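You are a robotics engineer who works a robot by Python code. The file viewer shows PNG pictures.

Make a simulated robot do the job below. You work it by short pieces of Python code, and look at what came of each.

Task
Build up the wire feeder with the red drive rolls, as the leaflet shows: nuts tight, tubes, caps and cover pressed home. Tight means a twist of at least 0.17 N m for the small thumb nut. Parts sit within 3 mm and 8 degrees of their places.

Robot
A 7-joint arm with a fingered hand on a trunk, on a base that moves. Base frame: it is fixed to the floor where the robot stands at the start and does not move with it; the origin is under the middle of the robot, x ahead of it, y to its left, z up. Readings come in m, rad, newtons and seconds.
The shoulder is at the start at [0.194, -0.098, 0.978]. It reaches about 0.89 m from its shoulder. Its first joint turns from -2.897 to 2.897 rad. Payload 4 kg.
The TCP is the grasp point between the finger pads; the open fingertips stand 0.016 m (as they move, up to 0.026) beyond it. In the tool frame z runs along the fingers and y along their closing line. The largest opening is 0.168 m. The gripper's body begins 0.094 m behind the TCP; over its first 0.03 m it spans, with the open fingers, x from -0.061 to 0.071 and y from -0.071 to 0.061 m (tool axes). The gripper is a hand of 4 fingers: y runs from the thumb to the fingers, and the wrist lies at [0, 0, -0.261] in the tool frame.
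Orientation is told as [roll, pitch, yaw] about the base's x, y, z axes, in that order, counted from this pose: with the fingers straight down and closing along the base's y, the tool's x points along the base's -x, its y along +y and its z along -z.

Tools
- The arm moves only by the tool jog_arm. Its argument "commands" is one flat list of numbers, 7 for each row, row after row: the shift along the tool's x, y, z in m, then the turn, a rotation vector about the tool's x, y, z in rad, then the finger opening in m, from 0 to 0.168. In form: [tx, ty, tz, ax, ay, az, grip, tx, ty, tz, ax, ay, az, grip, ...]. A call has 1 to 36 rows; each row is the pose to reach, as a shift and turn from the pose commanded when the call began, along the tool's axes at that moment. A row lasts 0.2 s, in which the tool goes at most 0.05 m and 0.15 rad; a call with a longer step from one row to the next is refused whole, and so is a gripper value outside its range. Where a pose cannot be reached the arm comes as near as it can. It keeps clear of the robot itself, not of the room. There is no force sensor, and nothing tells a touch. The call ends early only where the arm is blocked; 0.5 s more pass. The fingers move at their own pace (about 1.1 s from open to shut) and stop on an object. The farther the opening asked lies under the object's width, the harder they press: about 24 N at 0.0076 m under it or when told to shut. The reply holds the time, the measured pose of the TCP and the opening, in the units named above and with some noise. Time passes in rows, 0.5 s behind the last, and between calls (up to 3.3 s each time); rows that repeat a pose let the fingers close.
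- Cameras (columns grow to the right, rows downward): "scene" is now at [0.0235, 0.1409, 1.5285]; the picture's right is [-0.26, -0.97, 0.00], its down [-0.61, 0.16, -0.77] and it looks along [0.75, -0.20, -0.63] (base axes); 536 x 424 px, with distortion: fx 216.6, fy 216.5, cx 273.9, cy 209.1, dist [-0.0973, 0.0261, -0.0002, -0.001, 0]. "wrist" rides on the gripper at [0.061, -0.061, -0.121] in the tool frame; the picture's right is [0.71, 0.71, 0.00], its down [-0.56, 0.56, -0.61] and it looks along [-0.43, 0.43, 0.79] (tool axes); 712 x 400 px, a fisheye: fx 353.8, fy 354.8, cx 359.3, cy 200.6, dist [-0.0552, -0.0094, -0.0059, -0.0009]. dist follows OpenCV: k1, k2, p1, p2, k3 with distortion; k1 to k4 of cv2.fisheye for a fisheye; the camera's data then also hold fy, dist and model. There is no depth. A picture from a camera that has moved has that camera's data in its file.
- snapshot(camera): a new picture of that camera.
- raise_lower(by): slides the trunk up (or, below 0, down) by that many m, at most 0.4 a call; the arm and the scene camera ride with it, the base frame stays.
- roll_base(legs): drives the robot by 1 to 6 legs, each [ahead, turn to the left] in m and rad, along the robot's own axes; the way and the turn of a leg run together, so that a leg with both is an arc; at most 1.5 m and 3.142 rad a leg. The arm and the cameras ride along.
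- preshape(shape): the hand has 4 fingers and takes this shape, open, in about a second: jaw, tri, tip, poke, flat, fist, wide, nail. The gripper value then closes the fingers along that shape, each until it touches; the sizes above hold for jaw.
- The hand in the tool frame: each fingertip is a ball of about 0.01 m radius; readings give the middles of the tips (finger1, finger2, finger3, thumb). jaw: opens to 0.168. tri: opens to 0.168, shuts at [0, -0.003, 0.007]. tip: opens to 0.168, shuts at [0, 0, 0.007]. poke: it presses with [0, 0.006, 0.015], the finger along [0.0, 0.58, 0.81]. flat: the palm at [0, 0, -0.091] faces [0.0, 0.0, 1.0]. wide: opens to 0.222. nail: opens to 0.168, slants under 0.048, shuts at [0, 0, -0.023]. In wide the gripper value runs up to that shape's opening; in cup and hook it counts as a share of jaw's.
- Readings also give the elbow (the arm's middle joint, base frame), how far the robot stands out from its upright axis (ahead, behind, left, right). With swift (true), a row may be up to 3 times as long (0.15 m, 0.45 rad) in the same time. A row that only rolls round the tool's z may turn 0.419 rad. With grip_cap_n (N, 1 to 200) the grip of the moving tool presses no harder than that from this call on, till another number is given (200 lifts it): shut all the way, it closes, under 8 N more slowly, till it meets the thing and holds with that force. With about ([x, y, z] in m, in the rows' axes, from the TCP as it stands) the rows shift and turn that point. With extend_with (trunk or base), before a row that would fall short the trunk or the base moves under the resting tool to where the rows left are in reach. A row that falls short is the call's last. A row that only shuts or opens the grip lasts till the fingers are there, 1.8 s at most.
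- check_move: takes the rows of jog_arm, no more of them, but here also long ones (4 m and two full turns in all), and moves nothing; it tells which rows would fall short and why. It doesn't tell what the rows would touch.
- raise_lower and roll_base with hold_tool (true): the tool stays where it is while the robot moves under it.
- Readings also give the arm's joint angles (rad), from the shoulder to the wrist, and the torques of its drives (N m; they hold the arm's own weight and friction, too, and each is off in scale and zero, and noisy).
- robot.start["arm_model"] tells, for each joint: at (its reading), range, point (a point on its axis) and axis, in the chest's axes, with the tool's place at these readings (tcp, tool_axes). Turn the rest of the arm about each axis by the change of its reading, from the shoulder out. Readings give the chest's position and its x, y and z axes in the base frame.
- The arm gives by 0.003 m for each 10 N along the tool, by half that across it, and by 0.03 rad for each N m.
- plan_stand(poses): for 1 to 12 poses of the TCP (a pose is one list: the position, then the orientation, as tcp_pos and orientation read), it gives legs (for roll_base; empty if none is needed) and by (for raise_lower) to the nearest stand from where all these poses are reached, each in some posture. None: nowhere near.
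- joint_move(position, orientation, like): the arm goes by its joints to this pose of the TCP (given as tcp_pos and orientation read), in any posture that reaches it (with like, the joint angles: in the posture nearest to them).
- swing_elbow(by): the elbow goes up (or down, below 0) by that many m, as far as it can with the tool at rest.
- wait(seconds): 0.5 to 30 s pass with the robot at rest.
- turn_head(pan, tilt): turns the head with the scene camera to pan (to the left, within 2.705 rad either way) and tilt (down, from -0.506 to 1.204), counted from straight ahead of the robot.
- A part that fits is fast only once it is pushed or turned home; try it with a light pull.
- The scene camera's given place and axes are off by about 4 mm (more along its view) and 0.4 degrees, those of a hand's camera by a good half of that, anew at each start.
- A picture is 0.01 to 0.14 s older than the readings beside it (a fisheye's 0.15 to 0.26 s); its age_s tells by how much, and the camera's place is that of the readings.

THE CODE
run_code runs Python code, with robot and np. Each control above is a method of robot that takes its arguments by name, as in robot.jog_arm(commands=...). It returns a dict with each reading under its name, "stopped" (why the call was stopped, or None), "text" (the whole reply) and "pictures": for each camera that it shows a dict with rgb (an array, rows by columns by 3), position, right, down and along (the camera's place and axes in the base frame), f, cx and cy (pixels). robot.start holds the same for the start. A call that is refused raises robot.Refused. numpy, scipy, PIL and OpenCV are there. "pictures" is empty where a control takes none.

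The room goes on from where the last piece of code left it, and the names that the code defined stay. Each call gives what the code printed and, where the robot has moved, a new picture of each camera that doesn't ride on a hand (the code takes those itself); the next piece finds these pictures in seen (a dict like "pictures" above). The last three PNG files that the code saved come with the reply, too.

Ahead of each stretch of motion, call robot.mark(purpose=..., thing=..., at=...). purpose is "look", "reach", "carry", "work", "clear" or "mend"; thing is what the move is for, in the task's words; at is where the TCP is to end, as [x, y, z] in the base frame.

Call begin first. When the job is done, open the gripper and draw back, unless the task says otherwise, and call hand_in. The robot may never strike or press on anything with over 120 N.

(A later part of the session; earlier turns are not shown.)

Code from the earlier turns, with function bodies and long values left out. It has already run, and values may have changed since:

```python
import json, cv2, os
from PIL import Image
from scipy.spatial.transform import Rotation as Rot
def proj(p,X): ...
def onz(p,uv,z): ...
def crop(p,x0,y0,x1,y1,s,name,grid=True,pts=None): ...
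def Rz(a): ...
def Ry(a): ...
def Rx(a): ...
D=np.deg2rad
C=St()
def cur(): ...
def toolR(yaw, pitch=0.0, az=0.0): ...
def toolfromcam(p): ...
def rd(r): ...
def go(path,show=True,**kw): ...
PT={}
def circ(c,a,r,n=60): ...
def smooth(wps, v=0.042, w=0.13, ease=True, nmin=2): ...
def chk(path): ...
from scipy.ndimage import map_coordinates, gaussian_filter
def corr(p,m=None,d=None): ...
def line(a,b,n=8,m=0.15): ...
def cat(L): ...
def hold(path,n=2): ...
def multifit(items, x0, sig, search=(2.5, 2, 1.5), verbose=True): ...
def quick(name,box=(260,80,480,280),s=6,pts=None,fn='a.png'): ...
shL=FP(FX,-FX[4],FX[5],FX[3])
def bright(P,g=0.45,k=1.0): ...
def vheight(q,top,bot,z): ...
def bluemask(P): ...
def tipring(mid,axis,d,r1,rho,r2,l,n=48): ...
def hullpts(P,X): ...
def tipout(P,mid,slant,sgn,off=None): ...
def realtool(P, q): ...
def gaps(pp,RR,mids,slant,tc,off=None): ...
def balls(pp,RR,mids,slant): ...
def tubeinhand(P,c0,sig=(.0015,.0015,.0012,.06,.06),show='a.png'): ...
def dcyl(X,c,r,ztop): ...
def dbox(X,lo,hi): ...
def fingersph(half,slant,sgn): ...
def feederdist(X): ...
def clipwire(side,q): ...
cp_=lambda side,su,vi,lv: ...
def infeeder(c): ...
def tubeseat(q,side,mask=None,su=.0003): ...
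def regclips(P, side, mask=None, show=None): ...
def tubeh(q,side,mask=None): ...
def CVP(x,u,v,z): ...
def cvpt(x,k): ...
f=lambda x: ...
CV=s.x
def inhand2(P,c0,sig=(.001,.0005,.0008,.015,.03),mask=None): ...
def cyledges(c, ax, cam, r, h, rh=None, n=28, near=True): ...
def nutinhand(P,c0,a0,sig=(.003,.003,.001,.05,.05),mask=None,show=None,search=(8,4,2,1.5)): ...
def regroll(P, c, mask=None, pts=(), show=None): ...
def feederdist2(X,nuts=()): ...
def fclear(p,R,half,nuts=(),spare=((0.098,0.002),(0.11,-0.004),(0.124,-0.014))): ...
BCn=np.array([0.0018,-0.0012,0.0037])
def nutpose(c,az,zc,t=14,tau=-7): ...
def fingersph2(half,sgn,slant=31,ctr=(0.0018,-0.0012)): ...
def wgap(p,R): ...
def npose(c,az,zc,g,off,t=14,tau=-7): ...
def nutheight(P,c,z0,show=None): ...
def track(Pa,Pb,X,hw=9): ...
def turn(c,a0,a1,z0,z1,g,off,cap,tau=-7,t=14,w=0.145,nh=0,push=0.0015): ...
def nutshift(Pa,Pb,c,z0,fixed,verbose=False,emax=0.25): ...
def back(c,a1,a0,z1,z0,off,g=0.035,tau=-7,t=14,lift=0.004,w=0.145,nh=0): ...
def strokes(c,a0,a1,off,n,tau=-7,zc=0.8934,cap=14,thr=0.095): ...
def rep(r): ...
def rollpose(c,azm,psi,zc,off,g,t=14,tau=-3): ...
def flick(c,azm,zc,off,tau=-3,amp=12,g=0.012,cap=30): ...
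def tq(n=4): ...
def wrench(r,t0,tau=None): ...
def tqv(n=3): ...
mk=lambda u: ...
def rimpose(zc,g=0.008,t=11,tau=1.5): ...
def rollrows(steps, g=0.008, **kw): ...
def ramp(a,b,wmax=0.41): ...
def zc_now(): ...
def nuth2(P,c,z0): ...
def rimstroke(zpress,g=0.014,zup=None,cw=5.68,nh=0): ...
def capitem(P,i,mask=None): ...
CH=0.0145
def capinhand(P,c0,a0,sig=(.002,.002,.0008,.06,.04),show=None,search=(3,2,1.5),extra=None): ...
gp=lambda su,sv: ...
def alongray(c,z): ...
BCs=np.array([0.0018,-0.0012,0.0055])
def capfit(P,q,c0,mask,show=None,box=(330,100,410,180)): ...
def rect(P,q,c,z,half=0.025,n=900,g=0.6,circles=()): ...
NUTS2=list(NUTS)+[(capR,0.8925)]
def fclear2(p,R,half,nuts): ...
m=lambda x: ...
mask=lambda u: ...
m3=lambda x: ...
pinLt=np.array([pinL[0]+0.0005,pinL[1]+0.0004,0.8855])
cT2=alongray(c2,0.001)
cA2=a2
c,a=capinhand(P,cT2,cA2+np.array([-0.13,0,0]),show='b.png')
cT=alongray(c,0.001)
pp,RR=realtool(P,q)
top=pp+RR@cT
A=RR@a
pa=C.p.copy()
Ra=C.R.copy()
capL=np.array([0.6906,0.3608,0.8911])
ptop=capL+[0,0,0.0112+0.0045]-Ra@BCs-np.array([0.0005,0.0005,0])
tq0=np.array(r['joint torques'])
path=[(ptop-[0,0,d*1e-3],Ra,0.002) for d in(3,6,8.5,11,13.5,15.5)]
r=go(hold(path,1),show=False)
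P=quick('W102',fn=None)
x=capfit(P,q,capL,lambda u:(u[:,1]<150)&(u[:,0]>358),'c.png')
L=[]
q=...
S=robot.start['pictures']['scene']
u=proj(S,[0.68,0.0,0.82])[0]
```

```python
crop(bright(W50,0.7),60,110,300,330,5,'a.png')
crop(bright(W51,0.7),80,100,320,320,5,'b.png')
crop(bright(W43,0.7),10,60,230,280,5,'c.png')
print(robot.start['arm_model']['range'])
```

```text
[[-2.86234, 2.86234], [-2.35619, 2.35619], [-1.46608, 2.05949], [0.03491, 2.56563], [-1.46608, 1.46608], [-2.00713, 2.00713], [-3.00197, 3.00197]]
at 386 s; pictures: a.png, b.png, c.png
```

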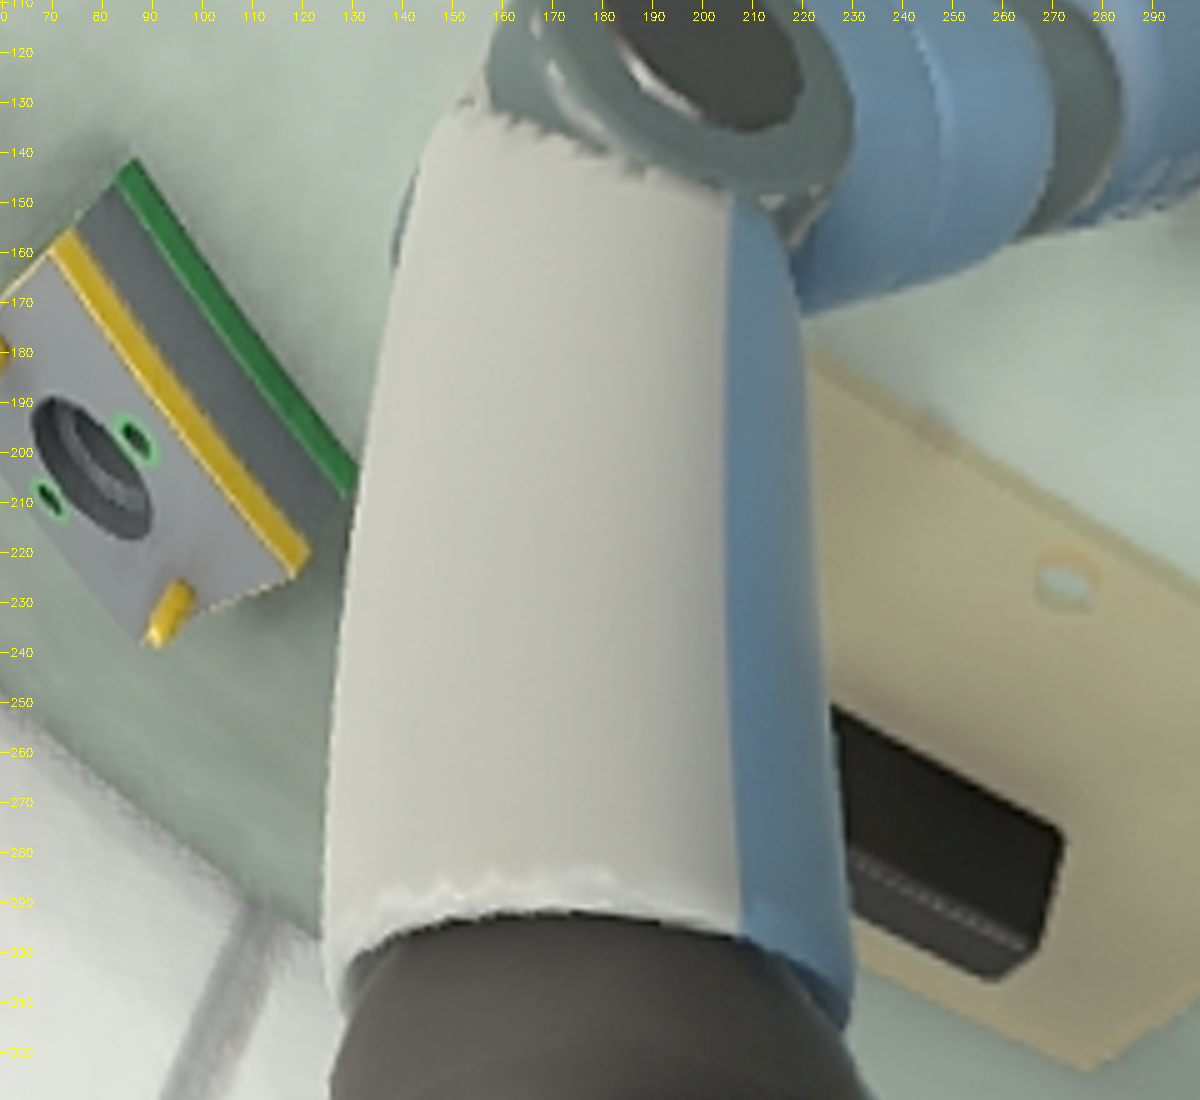

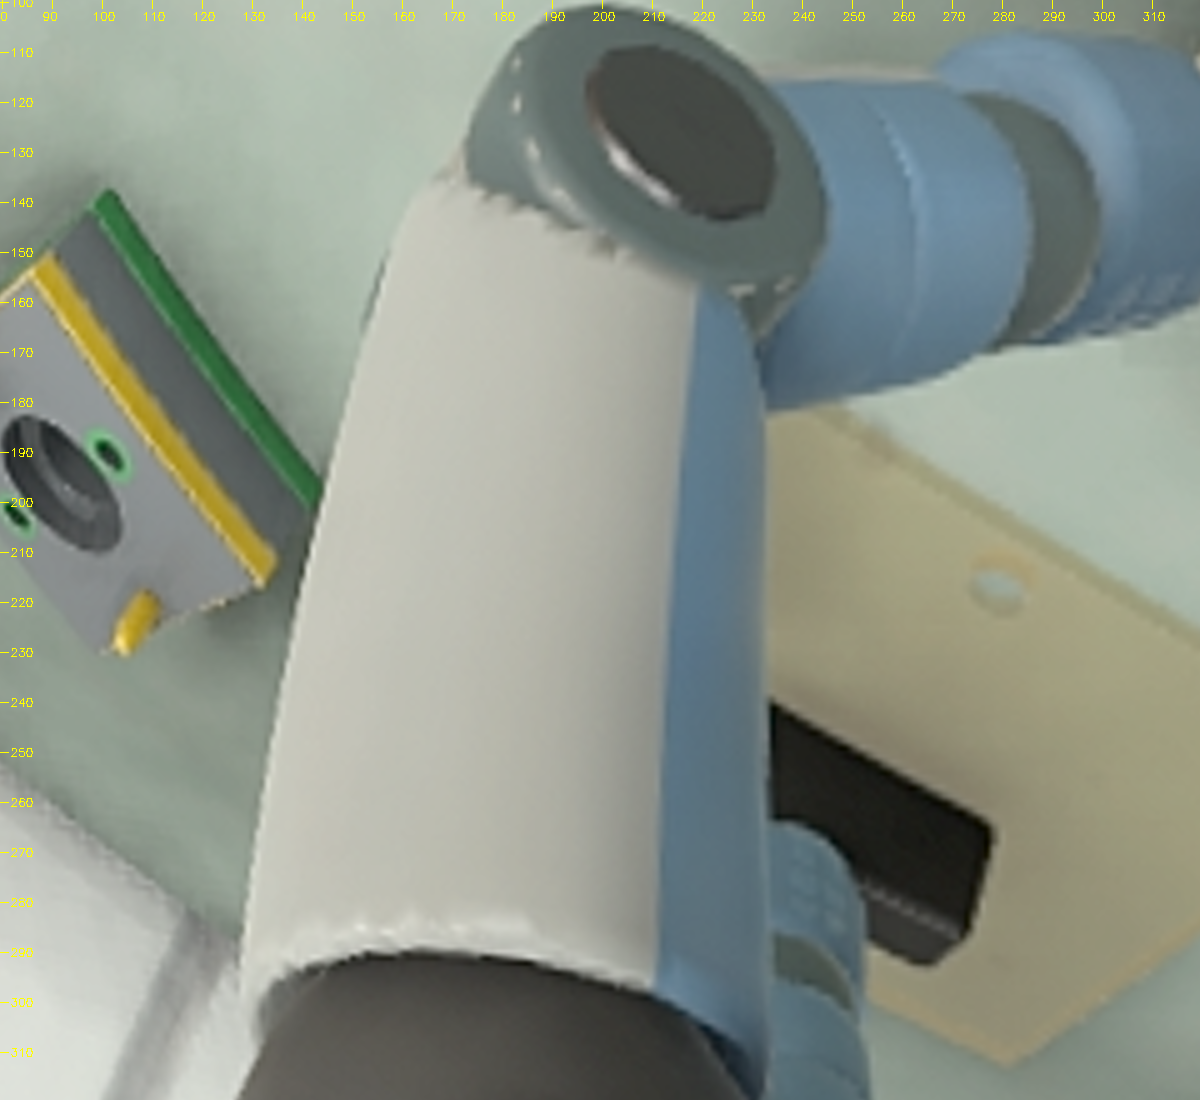

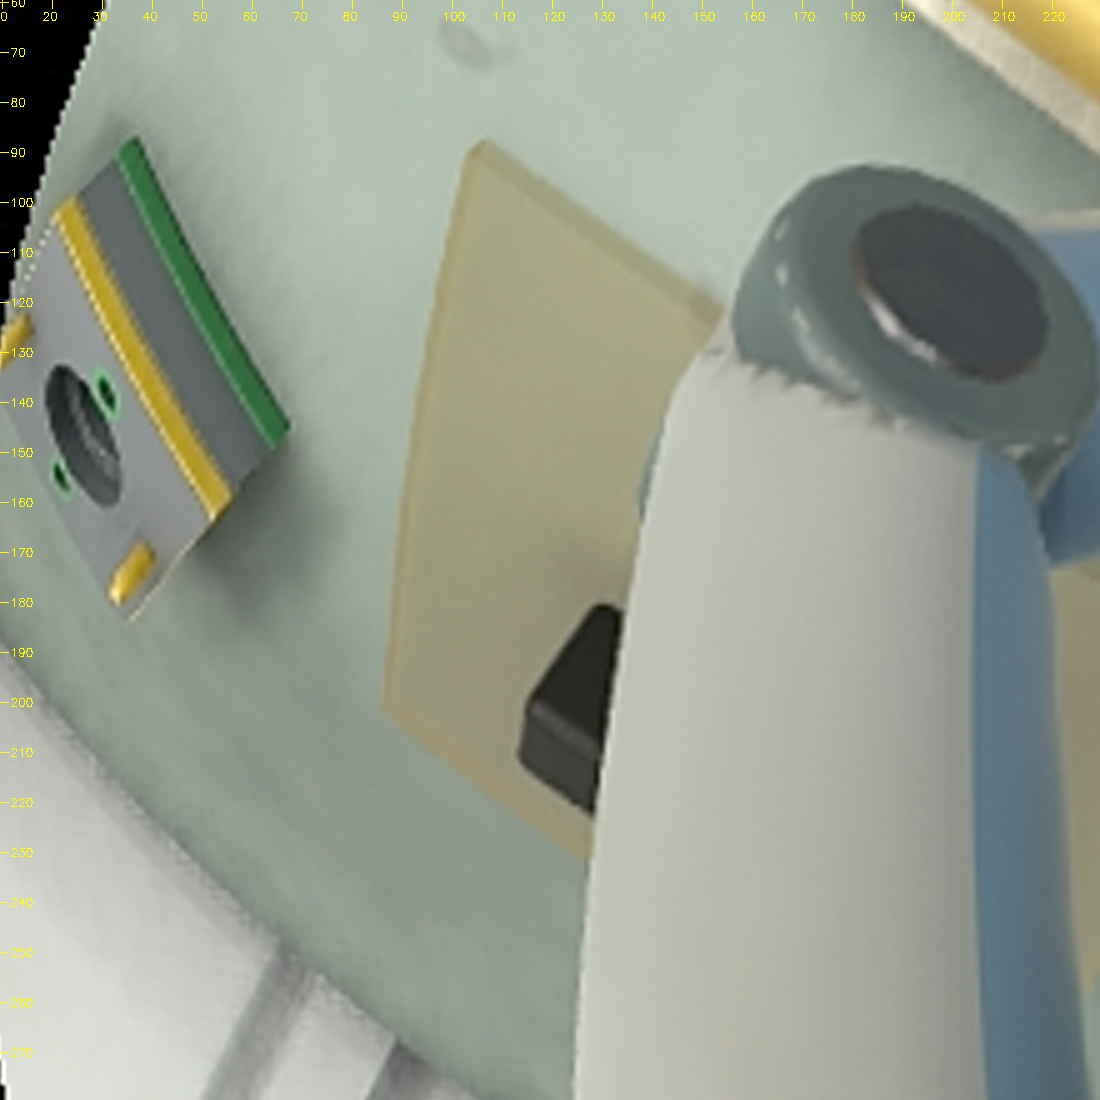

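```python
def HL(az,t,al=0): return toolR(D(az),D(t),D(al))
NUTS3=NUTS2+[(capL,0.8925)]
s0=cur()
Rh=HL(-39,13.5,6); ph=np.array([0.660,0.075,0.895])
wps=[s0,(ptop+[0,0,0.004],s0[1],0.002),(np.array([0.682,0.345,0.945]),HL(0,18),0.002),(np.array([0.664,0.22,0.95]),HL(-20,15.5,3),0.002),(np.array([0.660,0.10,0.925]),HL(-37,13.5,6),0.002),(ph,Rh,0.002)]
path=smooth(wps)
path=[(s0[0]+[0,0,0.007],s0[1],0.002)]+[x for x in path if x[0][2]>s0[0][2]+0.012 or x[0][1]<0.3]
for p,R,g in path: print(p.round(3),fclear2(p,R,0.008,NUTS3),wgap(p,R),(p+R@[0.124,0,-0.013]).round(3))
chk(path)
robot.mark(purpose="reach",thing="cover, by its handle",at=[0.669,0.075,0.842])
r=go(path,show=False); rep(r)
r=robot.preshape(shape='jaw'); rd(r); C.g=0.168; rep(r); print(r['fingertips'],r['joint angles'])
P=quick('W103',fn=None)
Image.fromarray(bright(P,0.8)['rgb']).resize((1424,800),Image.BICUBIC).save('b.png')
```

```text
[0.69  0.361 0.904] ((-3.7, 'n4', 0), (8.6, 'deck', 0)) 8.3 [0.568 0.355 0.877]
[0.69  0.361 0.918] ((10.6, 'n4', 8), (20.6, 'deck', 0)) 8.3 [0.568 0.355 0.892]
[0.681 0.341 0.945] ((36.2, 'pBt', 8), (26.9, 'pF', 0)) 15.7 [0.559 0.343 0.92 ]
[0.674 0.306 0.948] ((41.7, 'n3', 8), (27.8, 'pFt', 0)) 19.4 [0.552 0.322 0.925]
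[0.668 0.267 0.95 ] ((42.6, 'n2', 0), (41.3, 'pFt', 0)) 21.7 [0.549 0.295 0.928]
[0.665 0.229 0.95 ] ((53.0, 'n2', 0), (61.2, 'n2', 0)) 22.3 [0.548 0.269 0.931]
[0.663 0.19  0.948] ((63.0, 'tube', 0), (65.0, 'deck', 0)) 21.4 [0.55  0.241 0.932]
[0.661 0.152 0.942] ((77.3, 'tube', 0), (61.0, 'deck', 0)) 20.2 [0.553 0.213 0.929]
[0.66  0.115 0.931] ((100.0, 'tube', 2), (61.7, 'deck', 0)) 18.3 [0.557 0.185 0.921]
[0.66  0.084 0.91 ] ((115.3, 'deck', 3), (65.4, 'deck', 0)) 17.1 [0.562 0.161 0.902]
[0.66  0.075 0.895] ((118.0, 'deck', 3), (66.2, 'deck', 1)) 17.1 [0.563 0.153 0.887]
t 388.8 w 0.0 tau [0.59, -0.38, -10.65, -5.78, 0.12, -0.31, 0.0] err [-0.3 -0.4 -1.6] rot [0.23 0.02 0.24] tips [-0.0003, 0.0072, 0.0066] [-0.0001, -0.006, 0.008] gap 0.0305
t 389.7 w 0.1672 tau [0.47, 0.09, -10.58, -6.12, 0.1, -0.23, 0.05] err [-0.5 -0.1 -1.5] rot [ 0.15 -0.07  0.24] tips [0.0005, 0.089, 0.0082] [-0.001, -0.0913, 0.0078] gap 0.0304
[[0.0948, 0.0, 0.006], [0.0005, 0.089, 0.0082], [-0.0936, 0.0005, 0.0061], [-0.001, -0.0913, 0.0078]] [1.056, -1.124, 0.204, 2.012, -0.002, 0.689, -0.777]
at 390 s; pictures: scene, b.png
```

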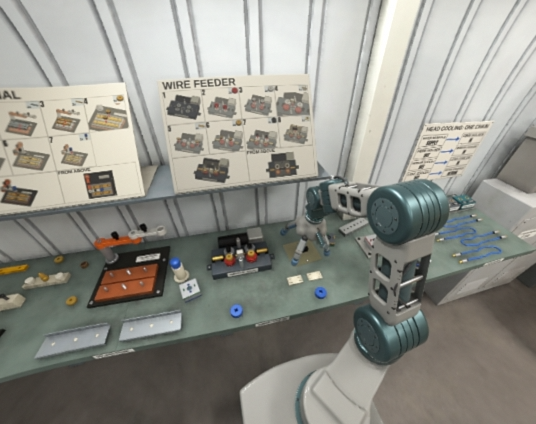

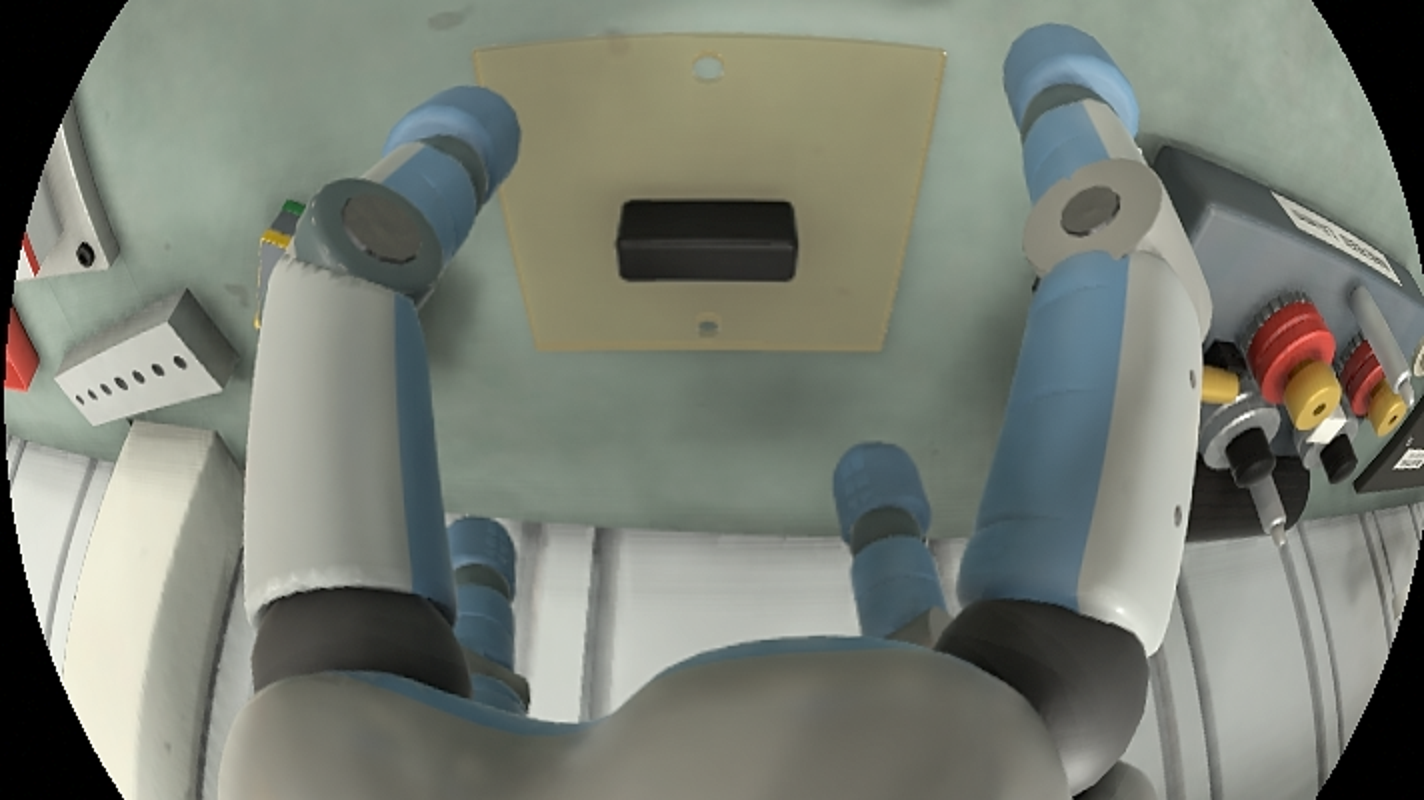

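```python
P=quick('W104',fn=None); q=corr(P)
crop(bright(P,0.8),225,5,485,190,5,'a.png',pts=proj(q,[cvpt(CV,k) for k in('pFR','pFL','pRR','pRL','tFR','tFL','tRR','tRL','bFR','bFL','hF0','hR0')]))
crop(bright(P,0.5),300,90,410,175,10,'b.png')
crop(bright(P,0.8),335,10,375,50,20,'c.png')
```

```text
at 390 s; pictures: a.png, b.png, c.png
```

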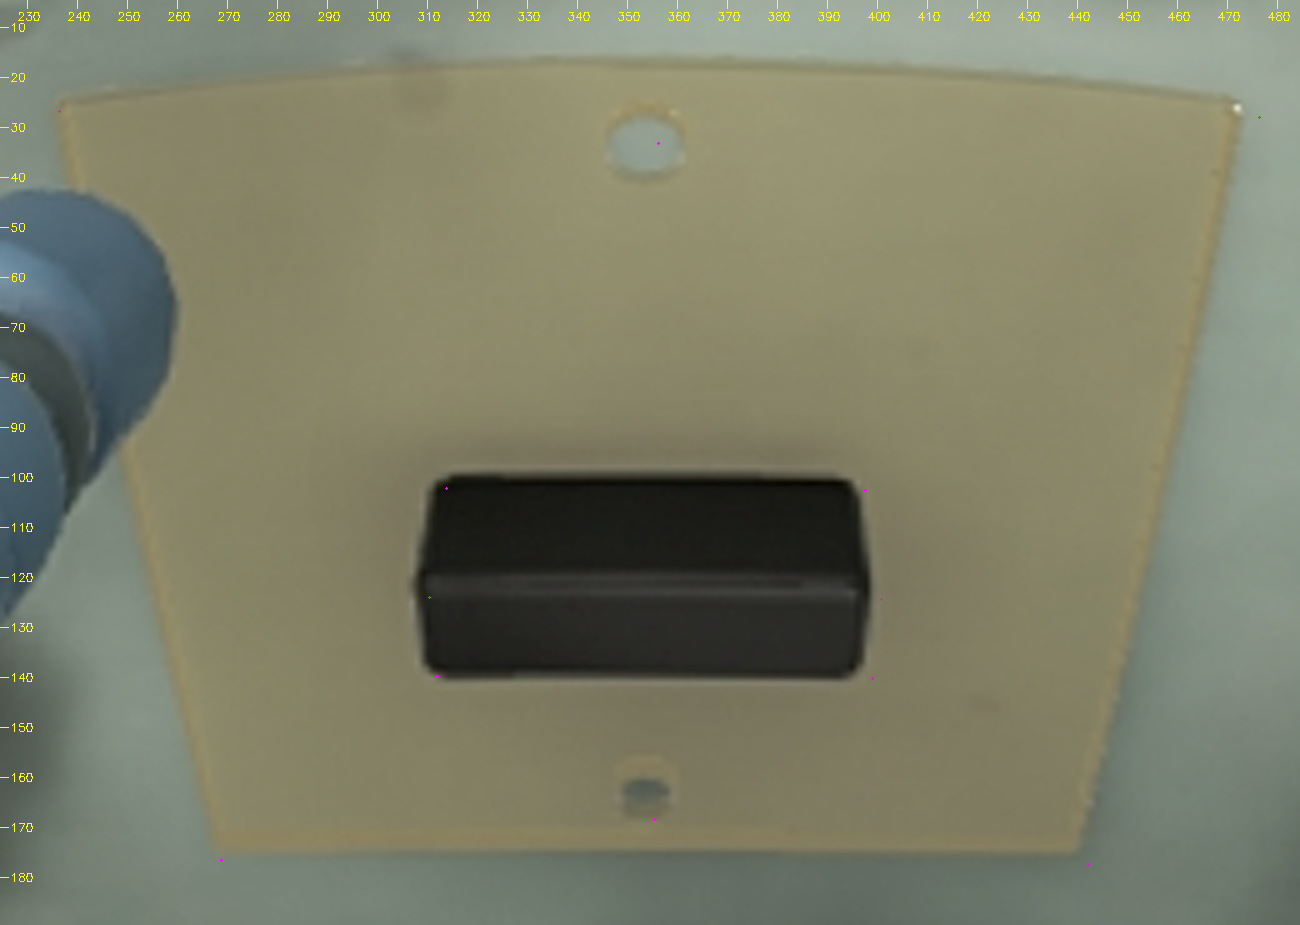

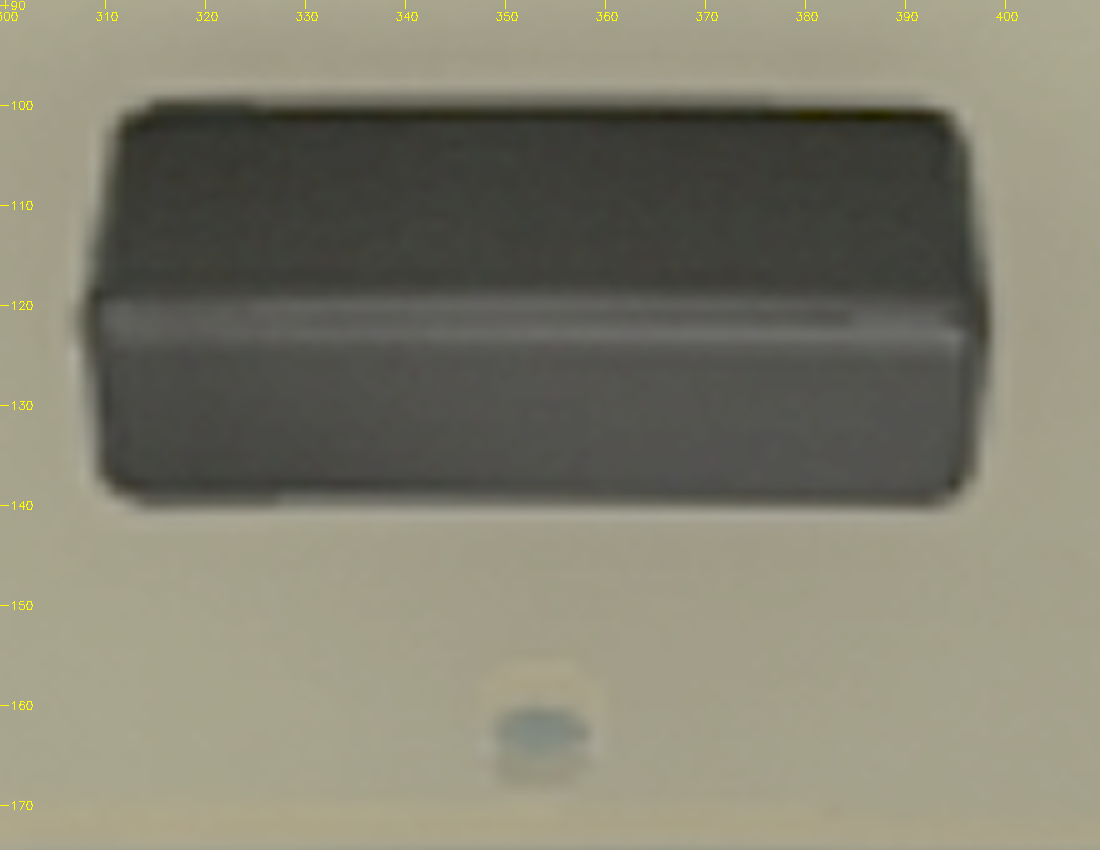

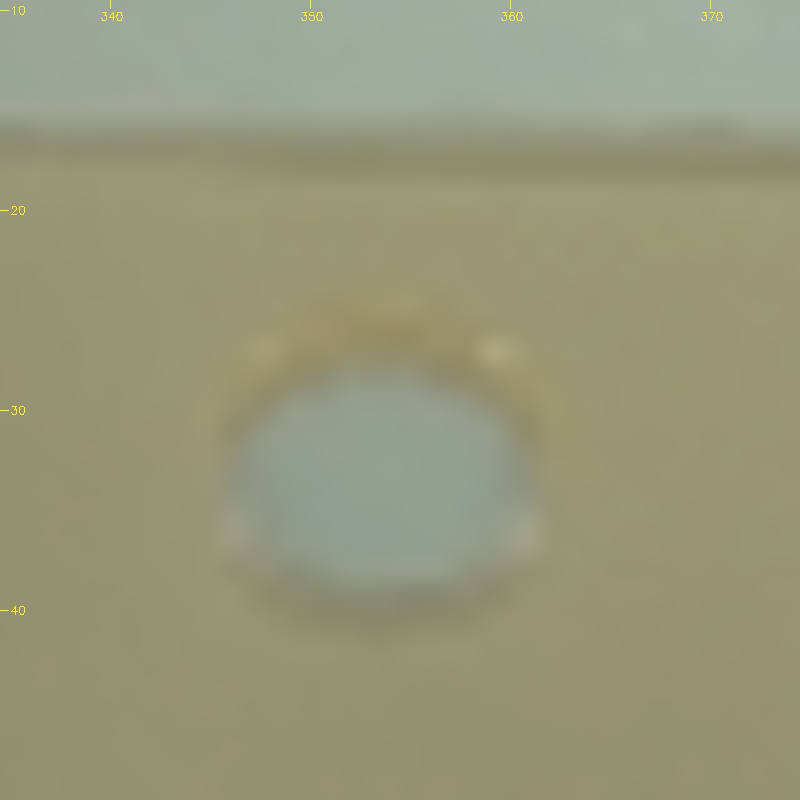

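```python
q=corr(W104); zt=0.8237
hF=onz(q,[(353.6,27.7),(353.6,41.3),(345.7,34.7),(361.5,34.7)],zt); hR=onz(q,[(353.5,160.2),(353.5,168.2),(348.5,164.3),(358.6,164.3)],zt)
print(hF.round(4),hR.round(4)); hF0=hF.mean(0); hR0=hR.mean(0); print('sep',np.linalg.norm(hR0-hF0),'mid',(hF0+hR0)/2,'yaw',np.rad2deg(np.arctan2(*(hR0-hF0)[1::-1])),'dia',np.linalg.norm(hF[0]-hF[1]),np.linalg.norm(hF[2]-hF[3]),np.linalg.norm(hR[0]-hR[1]),np.linalg.norm(hR[2]-hR[3]))
cs=onz(q,[(235.8,26),(473.2,26),(440.3,175.2),(267.2,175.2)],zt); print(cs.round(4),cs.mean(0),np.linalg.norm(cs-np.roll(cs,1,0),axis=1))
yaw=np.arctan2(*((cs[2]-cs[1])+(cs[3]-cs[0]))[1::-1]); yaw2=np.arctan2(*((cs[1]-cs[0])+(cs[2]-cs[3]))[1::-1])-np.pi/2; print(np.rad2deg([yaw,yaw2]))
c0=cs.mean(0); Rl=Rz((yaw+yaw2)/2); loc=lambda X:((np.atleast_2d(X)-c0)@Rl*1000).round(1)
print('holes',loc(hF0),loc(hR0)); print('handle foot',loc(onz(q,[(353.5,99.6),(311,101),(396,101)],zt)))
for z in(0.840,0.842,0.844,0.846): print(z,loc(onz(q,[(353.5,121),(353.5,140.2),(307.8,121),(398.5,121)],z)).tolist())
print(PT['postF'],PT['postB'],PT['postFsh'],PT['postBsh'],np.linalg.norm(PT['postF']-PT['postB']))
crop(bright(W104,0.7),620,130,712,290,7,'a.png')
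crop(bright(W88,0.7),345,205,395,270,14,'b.png')
```

```text
[[0.6159 0.0683 0.8237]
 [0.6239 0.0692 0.8237]
 [0.6204 0.0648 0.8237]
 [0.6195 0.0727 0.8237]] [[0.7105 0.0782 0.8237]
 [0.7182 0.079  0.8237]
 [0.7148 0.0753 0.8237]
 [0.714  0.082  0.8237]]
sep 0.09495465027949941 mid [0.66714074 0.07368753 0.8237    ] yaw 5.968270994482405 dia 0.008026970621491216 0.007991352599209672 0.0076851175523082755 0.006804013049372198
[[0.6169 0.0072 0.8237]
 [0.6038 0.1288 0.8237]
 [0.7177 0.1408 0.8237]
 [0.7313 0.0184 0.8237]] [0.6674326 0.07379   0.8237   ] [0.11498048 0.12230112 0.11459306 0.1231615 ]
[5.83508119 6.23521789]
holes [[-47.8  -0.    0. ]] [[47.2 -0.1  0. ]]
handle foot [[ -6.   -0.1   0. ]
 [ -5.3 -24.6   0. ]
 [ -5.4  24.4   0. ]]
0.84 [[-3.0, 0.1, 16.3], [11.0, 0.1, 16.3], [-3.3, -24.8, 16.3], [-3.5, 24.6, 16.3]]
0.842 [[-4.6, 0.1, 18.3], [9.2, 0.1, 18.3], [-4.9, -24.5, 18.3], [-5.0, 24.3, 18.3]]
0.844 [[-6.2, 0.1, 20.3], [7.5, 0.1, 20.3], [-6.5, -24.1, 20.3], [-6.6, 24.0, 20.3]]
0.846 [[-7.8, 0.2, 22.3], [5.7, 0.1, 22.3], [-8.1, -23.8, 22.3], [-8.2, 23.7, 22.3]]
[0.62256758 0.31980024 0.90875134] [0.71717934 0.32102728 0.90874904] [0.62257746 0.31969636 0.89926831] [0.71673495 0.32063663 0.89926293] 0.09461971525827326
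at 390 s; pictures: a.png, b.png
```

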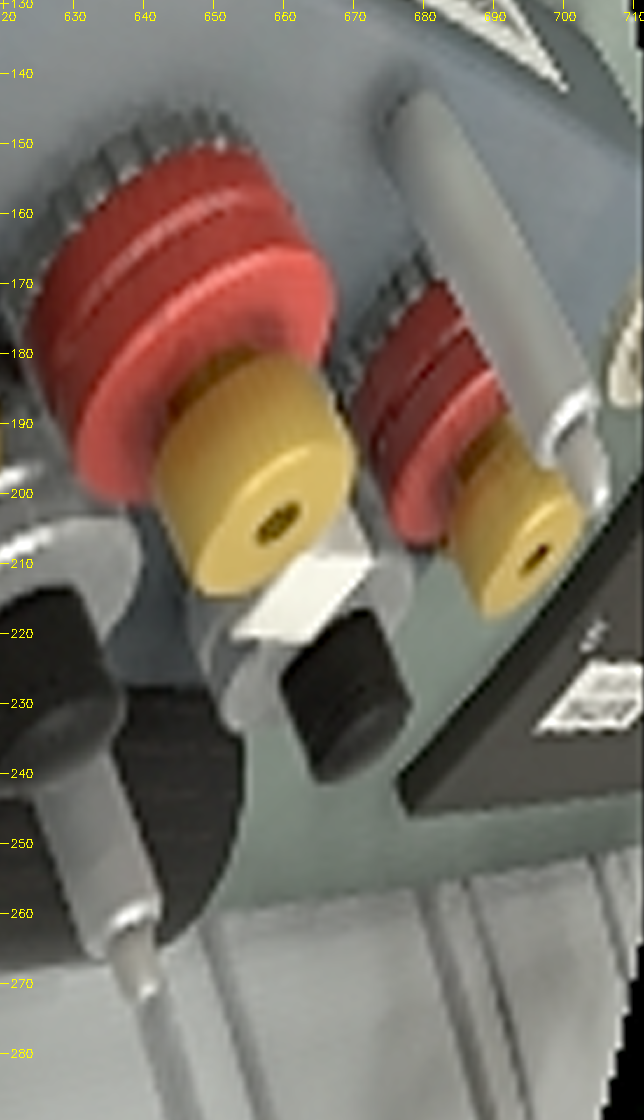

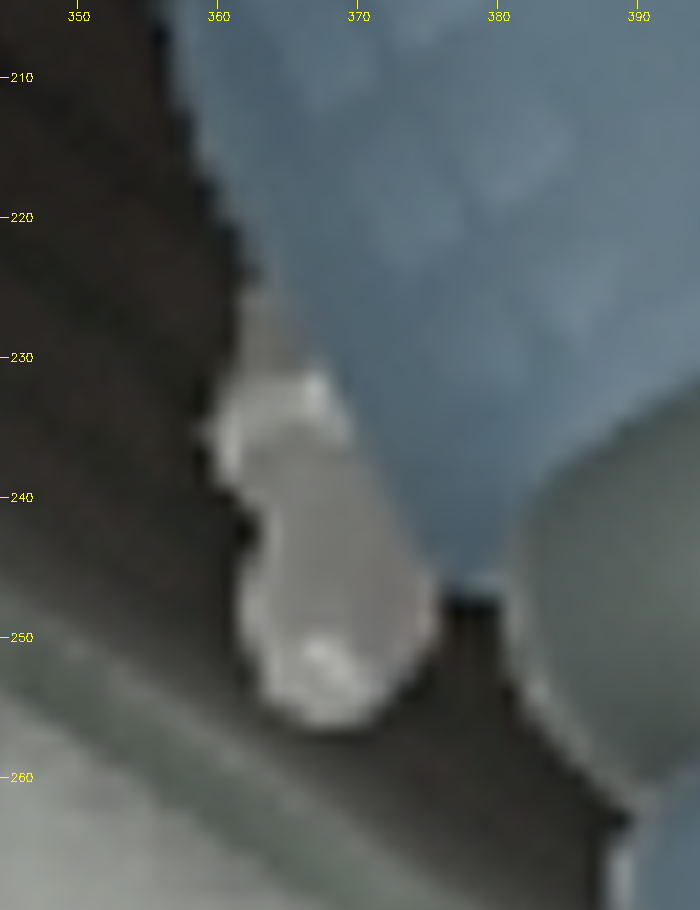

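```python
cvc=np.array([0.6673,0.0737]); cvy=6.0; HW=0.0068; HLN=0.0240; HH=0.0211; PA=0.0574; PB=0.0614; HU=0.0474
Rg=HL(cvy-45,9,cvy); pg=np.r_[cvc,0.8388]-Rg@BCn
Rg1=HL(cvy-45,10,cvy); pg1=np.r_[cvc,0.8488]-Rg1@BCn
s0=cur(); path=[]
for s,g in zip((0.08,0.22,0.42,0.64,0.86,1.0),(0.135,0.10,0.07,0.05,0.044,0.044)):
    path.append((s0[0]+(pg1-s0[0])*np.array([min(1,s*1.3),min(1,s*1.3),s]),HL(cvy-45,13.5-3.5*s,cvy),g))
for p,R,g in path: print(p.round(4),wgap(p,R),(p-0.261*R[:,2]).round(3))
chk(path)
r=go(hold(path,3),show=False); rep(r); print(r['fingertips'])
P=quick('W105',fn=None)
crop(bright(P,0.7),210,20,510,260,4,'a.png')
```

```text
[0.6609 0.0748 0.8916] 14.9 [0.602 0.069 1.146]
[0.6625 0.0746 0.8857] 11.2 [0.605 0.069 1.14 ]
[0.6648 0.0741 0.8773] 5.8 [0.611 0.068 1.133]
[0.6673 0.0737 0.868 ] -0.1 [0.617 0.068 1.124]
[0.6688 0.0734 0.8587] -5.0 [0.622 0.068 1.115]
[0.6688 0.0734 0.8528] -7.2 [0.624 0.069 1.11 ]
t 391.9 w 0.0446 tau [0.33, 0.14, -12.02, -5.66, 0.1, -0.16, 0.06] err [-2.5  0.3 -0.1] rot [ 0.25 -0.05  0.16] tips [0.0003, 0.0299, 0.0066] [0.0002, -0.028, 0.0055] gap 0.0297
[[0.0286, -0.0002, 0.0051], [0.0003, 0.0299, 0.0066], [-0.0311, -0.0002, 0.0058], [0.0002, -0.028, 0.0055]]
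at 392 s; pictures: scene, a.png
```

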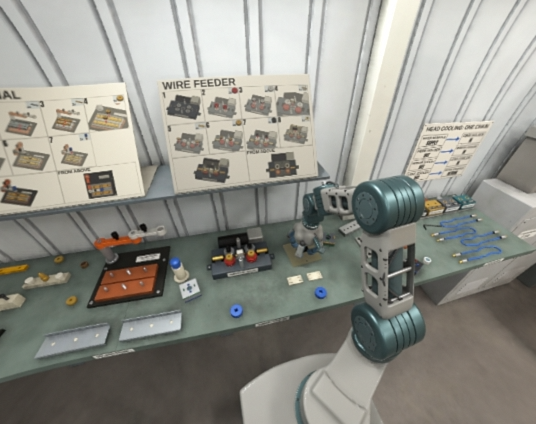

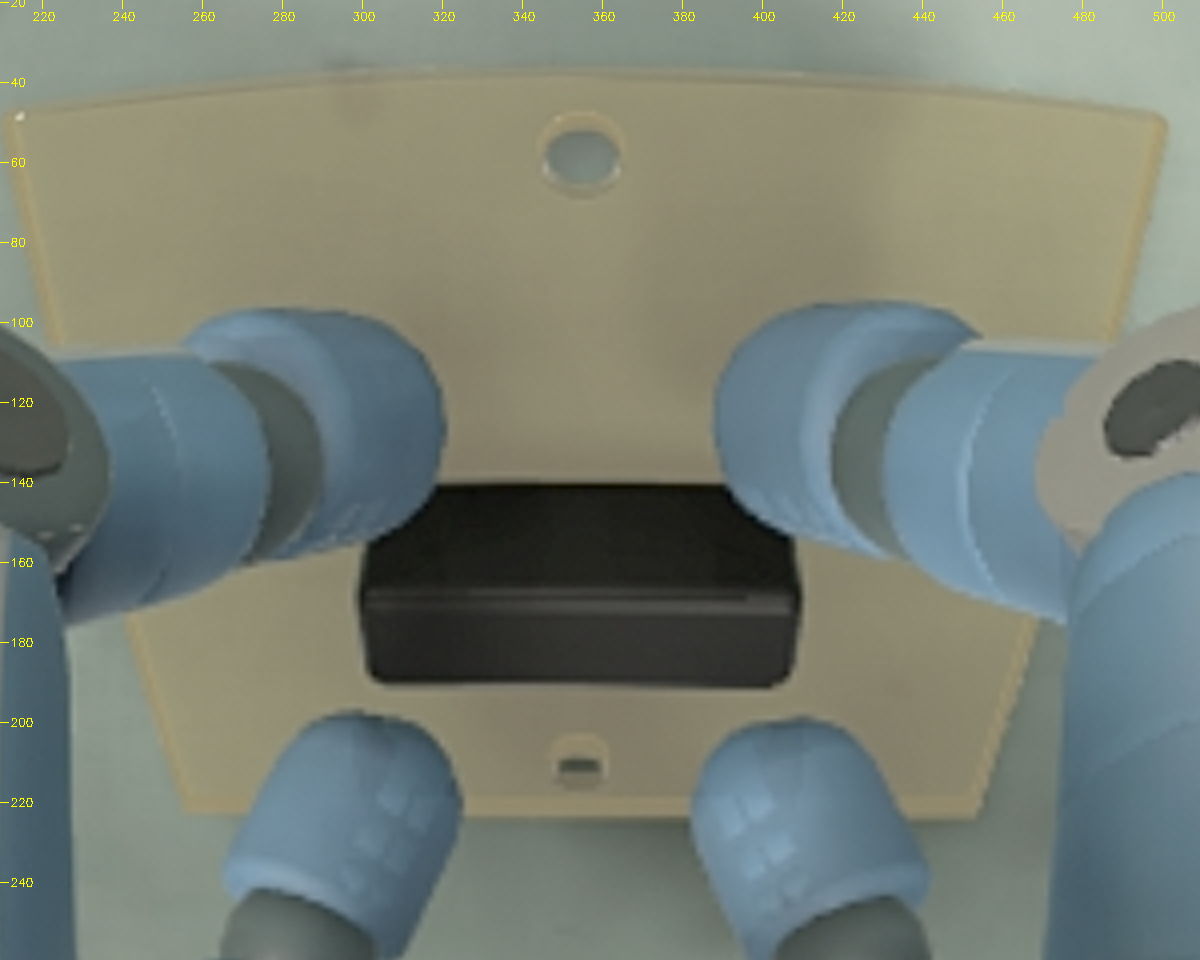

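```python
DIM=dict(PA=0.0574,PB=0.0614,HU=0.0474,HR=0.004,TH=0.004,HW=0.0068,HL=0.0242,HH=0.0211)
def covermodel(c,Rm,d=DIM):
    PA,PB,HU,HRr,TH,HW,HLn,HH=[d[k] for k in('PA','PB','HU','HR','TH','HW','HL','HH')]
    A=np.array; E=[line(A([-PA,-PB,-TH+.0003]),A([-PA,PB,-TH+.0003]),30,0.04),line(A([PA,-PB,-.0003]),A([PA,PB,-.0003]),30,0.04),
       line(A([-PA,-PB,-.0003]),A([PA,-PB,-.0003]),24,0.04),line(A([-PA,PB,-.0003]),A([PA,PB,-.0003]),24,0.04),
       line(A([-HW,-HLn,0.0004]),A([-HW,HLn,0.0004]),10,0.15),line(A([HW-.0004,-HLn,HH-.0004]),A([HW-.0004,HLn,HH-.0004]),12,0.12),
       line(A([-HW,-HLn,HH-.001]),A([HW,-HLn,HH-.001]),4,0.25),line(A([-HW,HLn,HH-.001]),A([HW,HLn,HH-.001]),4,0.25)]
    for u0,t1,t2 in((-HU,1.1,1.0),(HU,0.5,0.5)):
        t=np.pi+np.linspace(-t1,t1,10 if u0<0 else 4); E.append((np.c_[u0+HRr*np.cos(t),HRr*np.sin(t),0*t],np.c_[-np.sin(t),np.cos(t),0*t]))
        t=np.linspace(-t2,t2,10 if u0<0 else 4); E.append((np.c_[u0+HRr*np.cos(t),HRr*np.sin(t),0*t-TH],np.c_[-np.sin(t),np.cos(t),0*t]))
    X,T=cat(E); return c+X@Rm.T,T@Rm.T
def bluemask(P):
    im=gaussian_filter(P['rgb'].astype(float),(1,1,0)); b=((im[...,2]-im[...,0])>12).astype(np.uint8); b=cv2.dilate(b,np.ones((7,7),np.uint8))
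    def m(u):
        i=np.clip(np.round(u).astype(int),[0,0],[711,399]); 
        return (b[i[:,1],i[:,0]]==0)&~((u[:,1]>98)&((u[:,0]<238)|(u[:,0]>467)))&~((u[:,1]>100)&(u[:,1]<176)&((u[:,0]<295)|(u[:,0]>414)))&(u[:,1]>3)
    return m
P=W105; qq=dict(corr(bright(P,0.7)),done=True); keys=['PA','PB','HW','HL','HH','HR']
def m(x): 
    d=dict(DIM); d.update(zip(keys,x[6:])); return covermodel(x[:3],Rz(x[3])@Ry(x[4])@Rx(x[5]),d)
x0=np.r_[cvc,0.8237,D(6),0,0,[DIM[k] for k in keys]]
x,sd=multifit([(qq,m,bluemask(P))],x0,np.r_[.003,.003,.003,.03,.003,.003,.001,.001,.001,.001,.002,.0005],search=(5,3,1.5,1.2))
print(x.round(4),(sd*1000).round(2),np.rad2deg(x[3:6]).round(2))
pp,RR=toolfromcam(P); print('tips centre - plate centre',(pp+RR@BCn-x[:3])*1000,'hand yaw',np.rad2deg(np.arctan2(*(RR@[-1,1,0])[1::-1])))
u=proj(qq,m(x)[0]); crop(qq,210,20,510,260,4,'a.png',pts=u[bluemask(P)(u)])
# tips in the picture
a_=0.0446/2+0.0093
def ballpts(cT,r=0.0112):
    c=pp+RR@cT; v=c-qq['position']; L=np.linalg.norm(v); return circ(c-v*(r/L)**2,v/L,r*np.sqrt(1-(r/L)**2),30)
crop(qq,250,80,460,260,6,'b.png',pts=proj(qq,np.vstack([ballpts(BCn+a_*np.array(e)) for e in((1,0,0),(-1,0,0),(0,1,0),(0,-1,0))])))
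```

```text
n [105] med 0.119
[ 6.676e-01  7.510e-02  8.241e-01  1.027e-01  1.000e-03 -5.000e-04
  5.720e-02  6.110e-02  6.300e-03  2.390e-02  2.180e-02  4.100e-03] [0.28 0.08 0.43 1.64 2.73 2.16 0.16 0.22 0.19 0.14 0.38 0.07] [ 5.89  0.06 -0.03]
tips centre - plate centre [-2.05762753 -0.40853618 21.52831476] hand yaw 6.174390599565769
at 392 s; pictures: a.png, b.png
```

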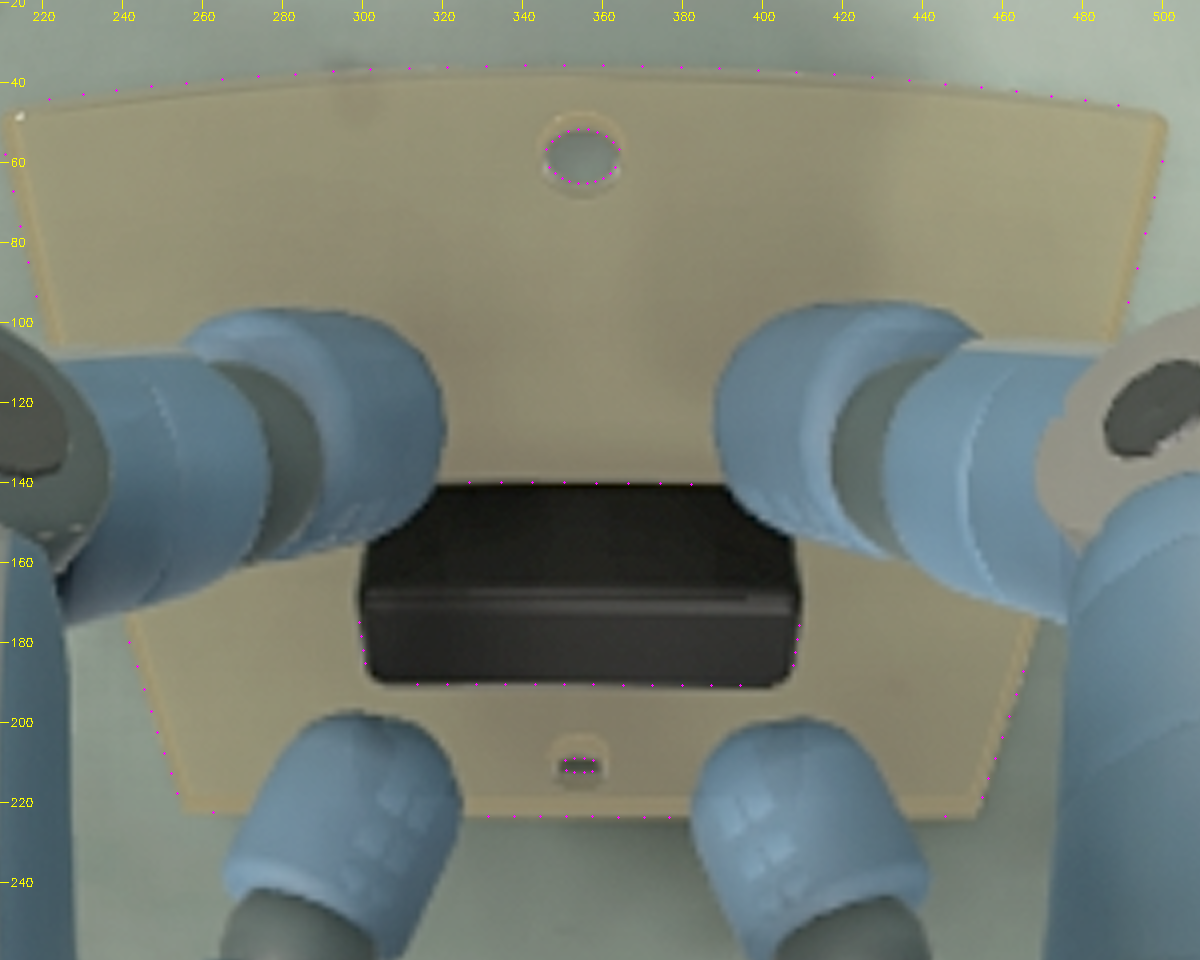

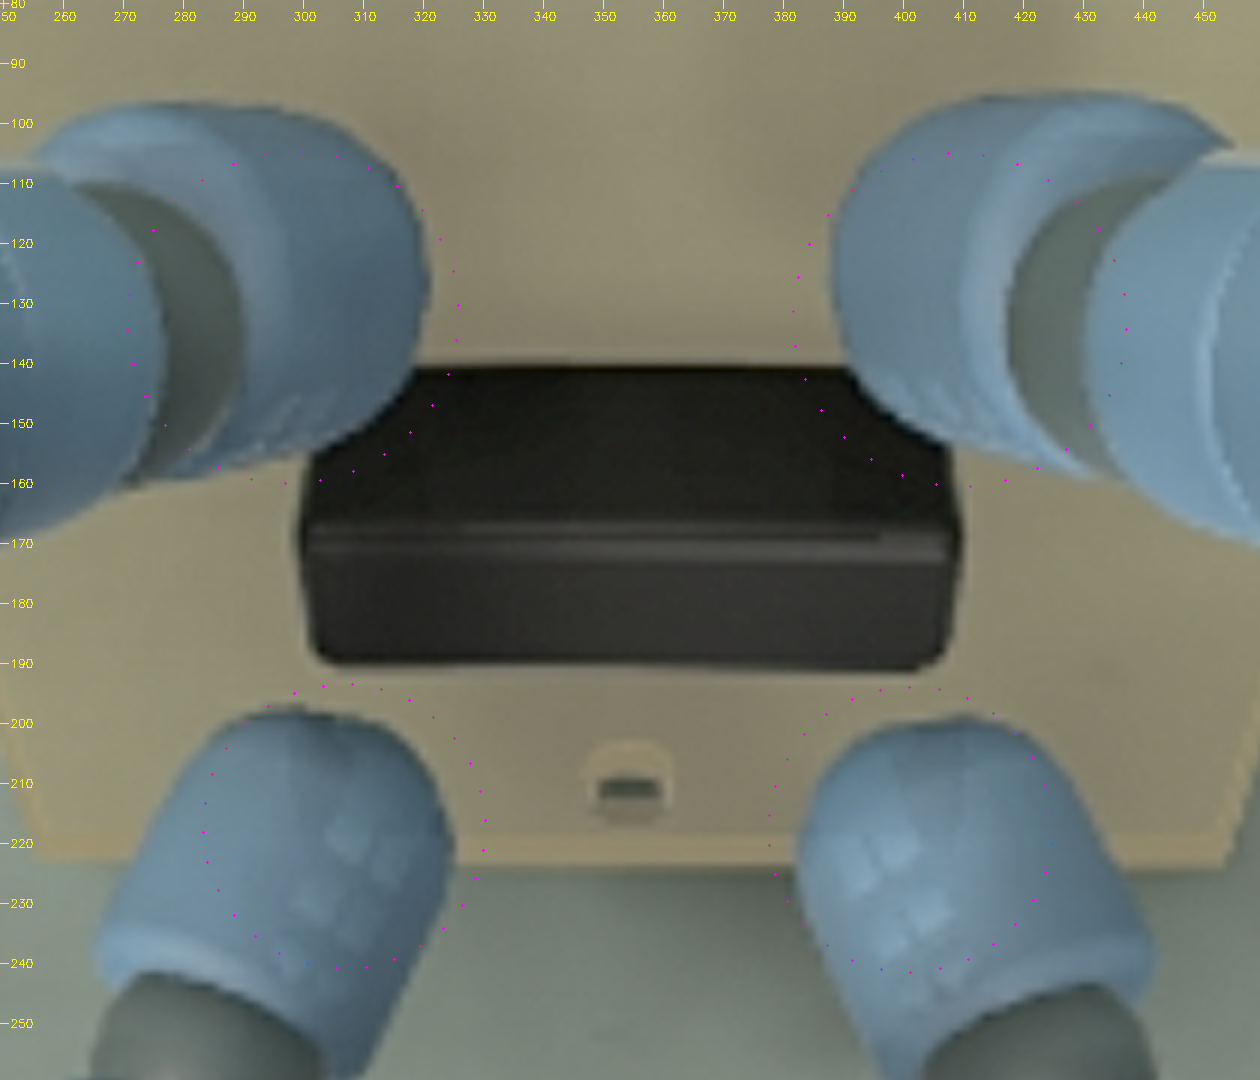

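```python
DIM.update(zip(keys,x[6:]))
Rg=HL(cvy-45-0.2,9,cvy); cg=C.p+C.R@BCn+np.array([0.0022,-0.0003,-0.0062]); pg=cg-Rg@BCn
tq0=np.array(C.last['joint torques'])
path=smooth([cur(),(pg,Rg,0.044)],v=0.004)
r=go(path,show=False); rep(r); print(wrench(r,tq0))
r=go([(pg,Rg,0.014)],show=False,grip_cap_n=12); rep(r); print(r['fingertips'],wrench(r,tq0))
def coverinhand(P,x0,show=None,search=(6,3,1.5,1.2),sig=(.003,.003,.003,.04,.04,.04)):
    qq=dict(corr(bright(P,0.7)),done=True); pp,RR=toolfromcam(P); cT,RT=x0
    m=lambda x:covermodel(pp+RR@(cT+x[:3]),RR@RT@Rot.from_rotvec(x[3:]).as_matrix())
    x,sd=multifit([(qq,m,bluemask(P))],np.zeros(6),np.array(sig),search=search)
    print('cover moved in hand',(x[:3]*1000).round(2),np.rad2deg(x[3:]).round(2),'sd',(sd[:3]*1000).round(2),np.rad2deg(sd[3:]).round(2))
    if show: u=proj(qq,m(x)[0]); crop(qq,190,20,530,270,4,show,pts=u[bluemask(P)(u)])
    return cT+x[:3],RT@Rot.from_rotvec(x[3:]).as_matrix()
cov=(BCn-Rg.T@np.array([0,0,0.0153]),Rg.T@Rz(D(cvy-0.2)))
P=quick('W106',fn=None); cov=coverinhand(P,cov,'a.png'); print('tips over plate',(cov[1].T@(BCn-cov[0])*1000).round(1))
```

```text
t 392.9 w 0.0431 tau [0.11, -0.15, -11.97, -5.35, 0.18, -0.22, 0.09] err [-0.6  0.2 -1. ] rot [ 0.11 -0.06 -0.08] tips [0.0003, 0.0318, 0.0067] [0.0009, -0.032, 0.0068] gap 0.0297
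[-0.1 -0.2  0.5]
t 394.0 w 0.0288 tau [0.36, -0.05, -12.18, -5.82, 0.12, -0.18, 0.08] err [-0.6  0.1 -1.3] rot [ 0.11 -0.06 -0.08] tips [0.0001, 0.0208, 0.0047] [0.0, -0.0212, 0.005] gap 0.0293
[[0.0218, 0.0004, 0.0065], [0.0001, 0.0208, 0.0047], [-0.0207, -0.0009, 0.006], [0.0, -0.0212, 0.005]] [-0.  -0.1 -0.4]
n [94] med 0.11199999999999999
cover moved in hand [ 0.2   1.78 -0.51] [ 0.01 -1.69  0.27] sd [0.09 0.08 0.18] [0.17 0.13 0.1 ]
tips over plate [-0.6 -1.4 14.6]
at 394 s; pictures: scene, a.png
```

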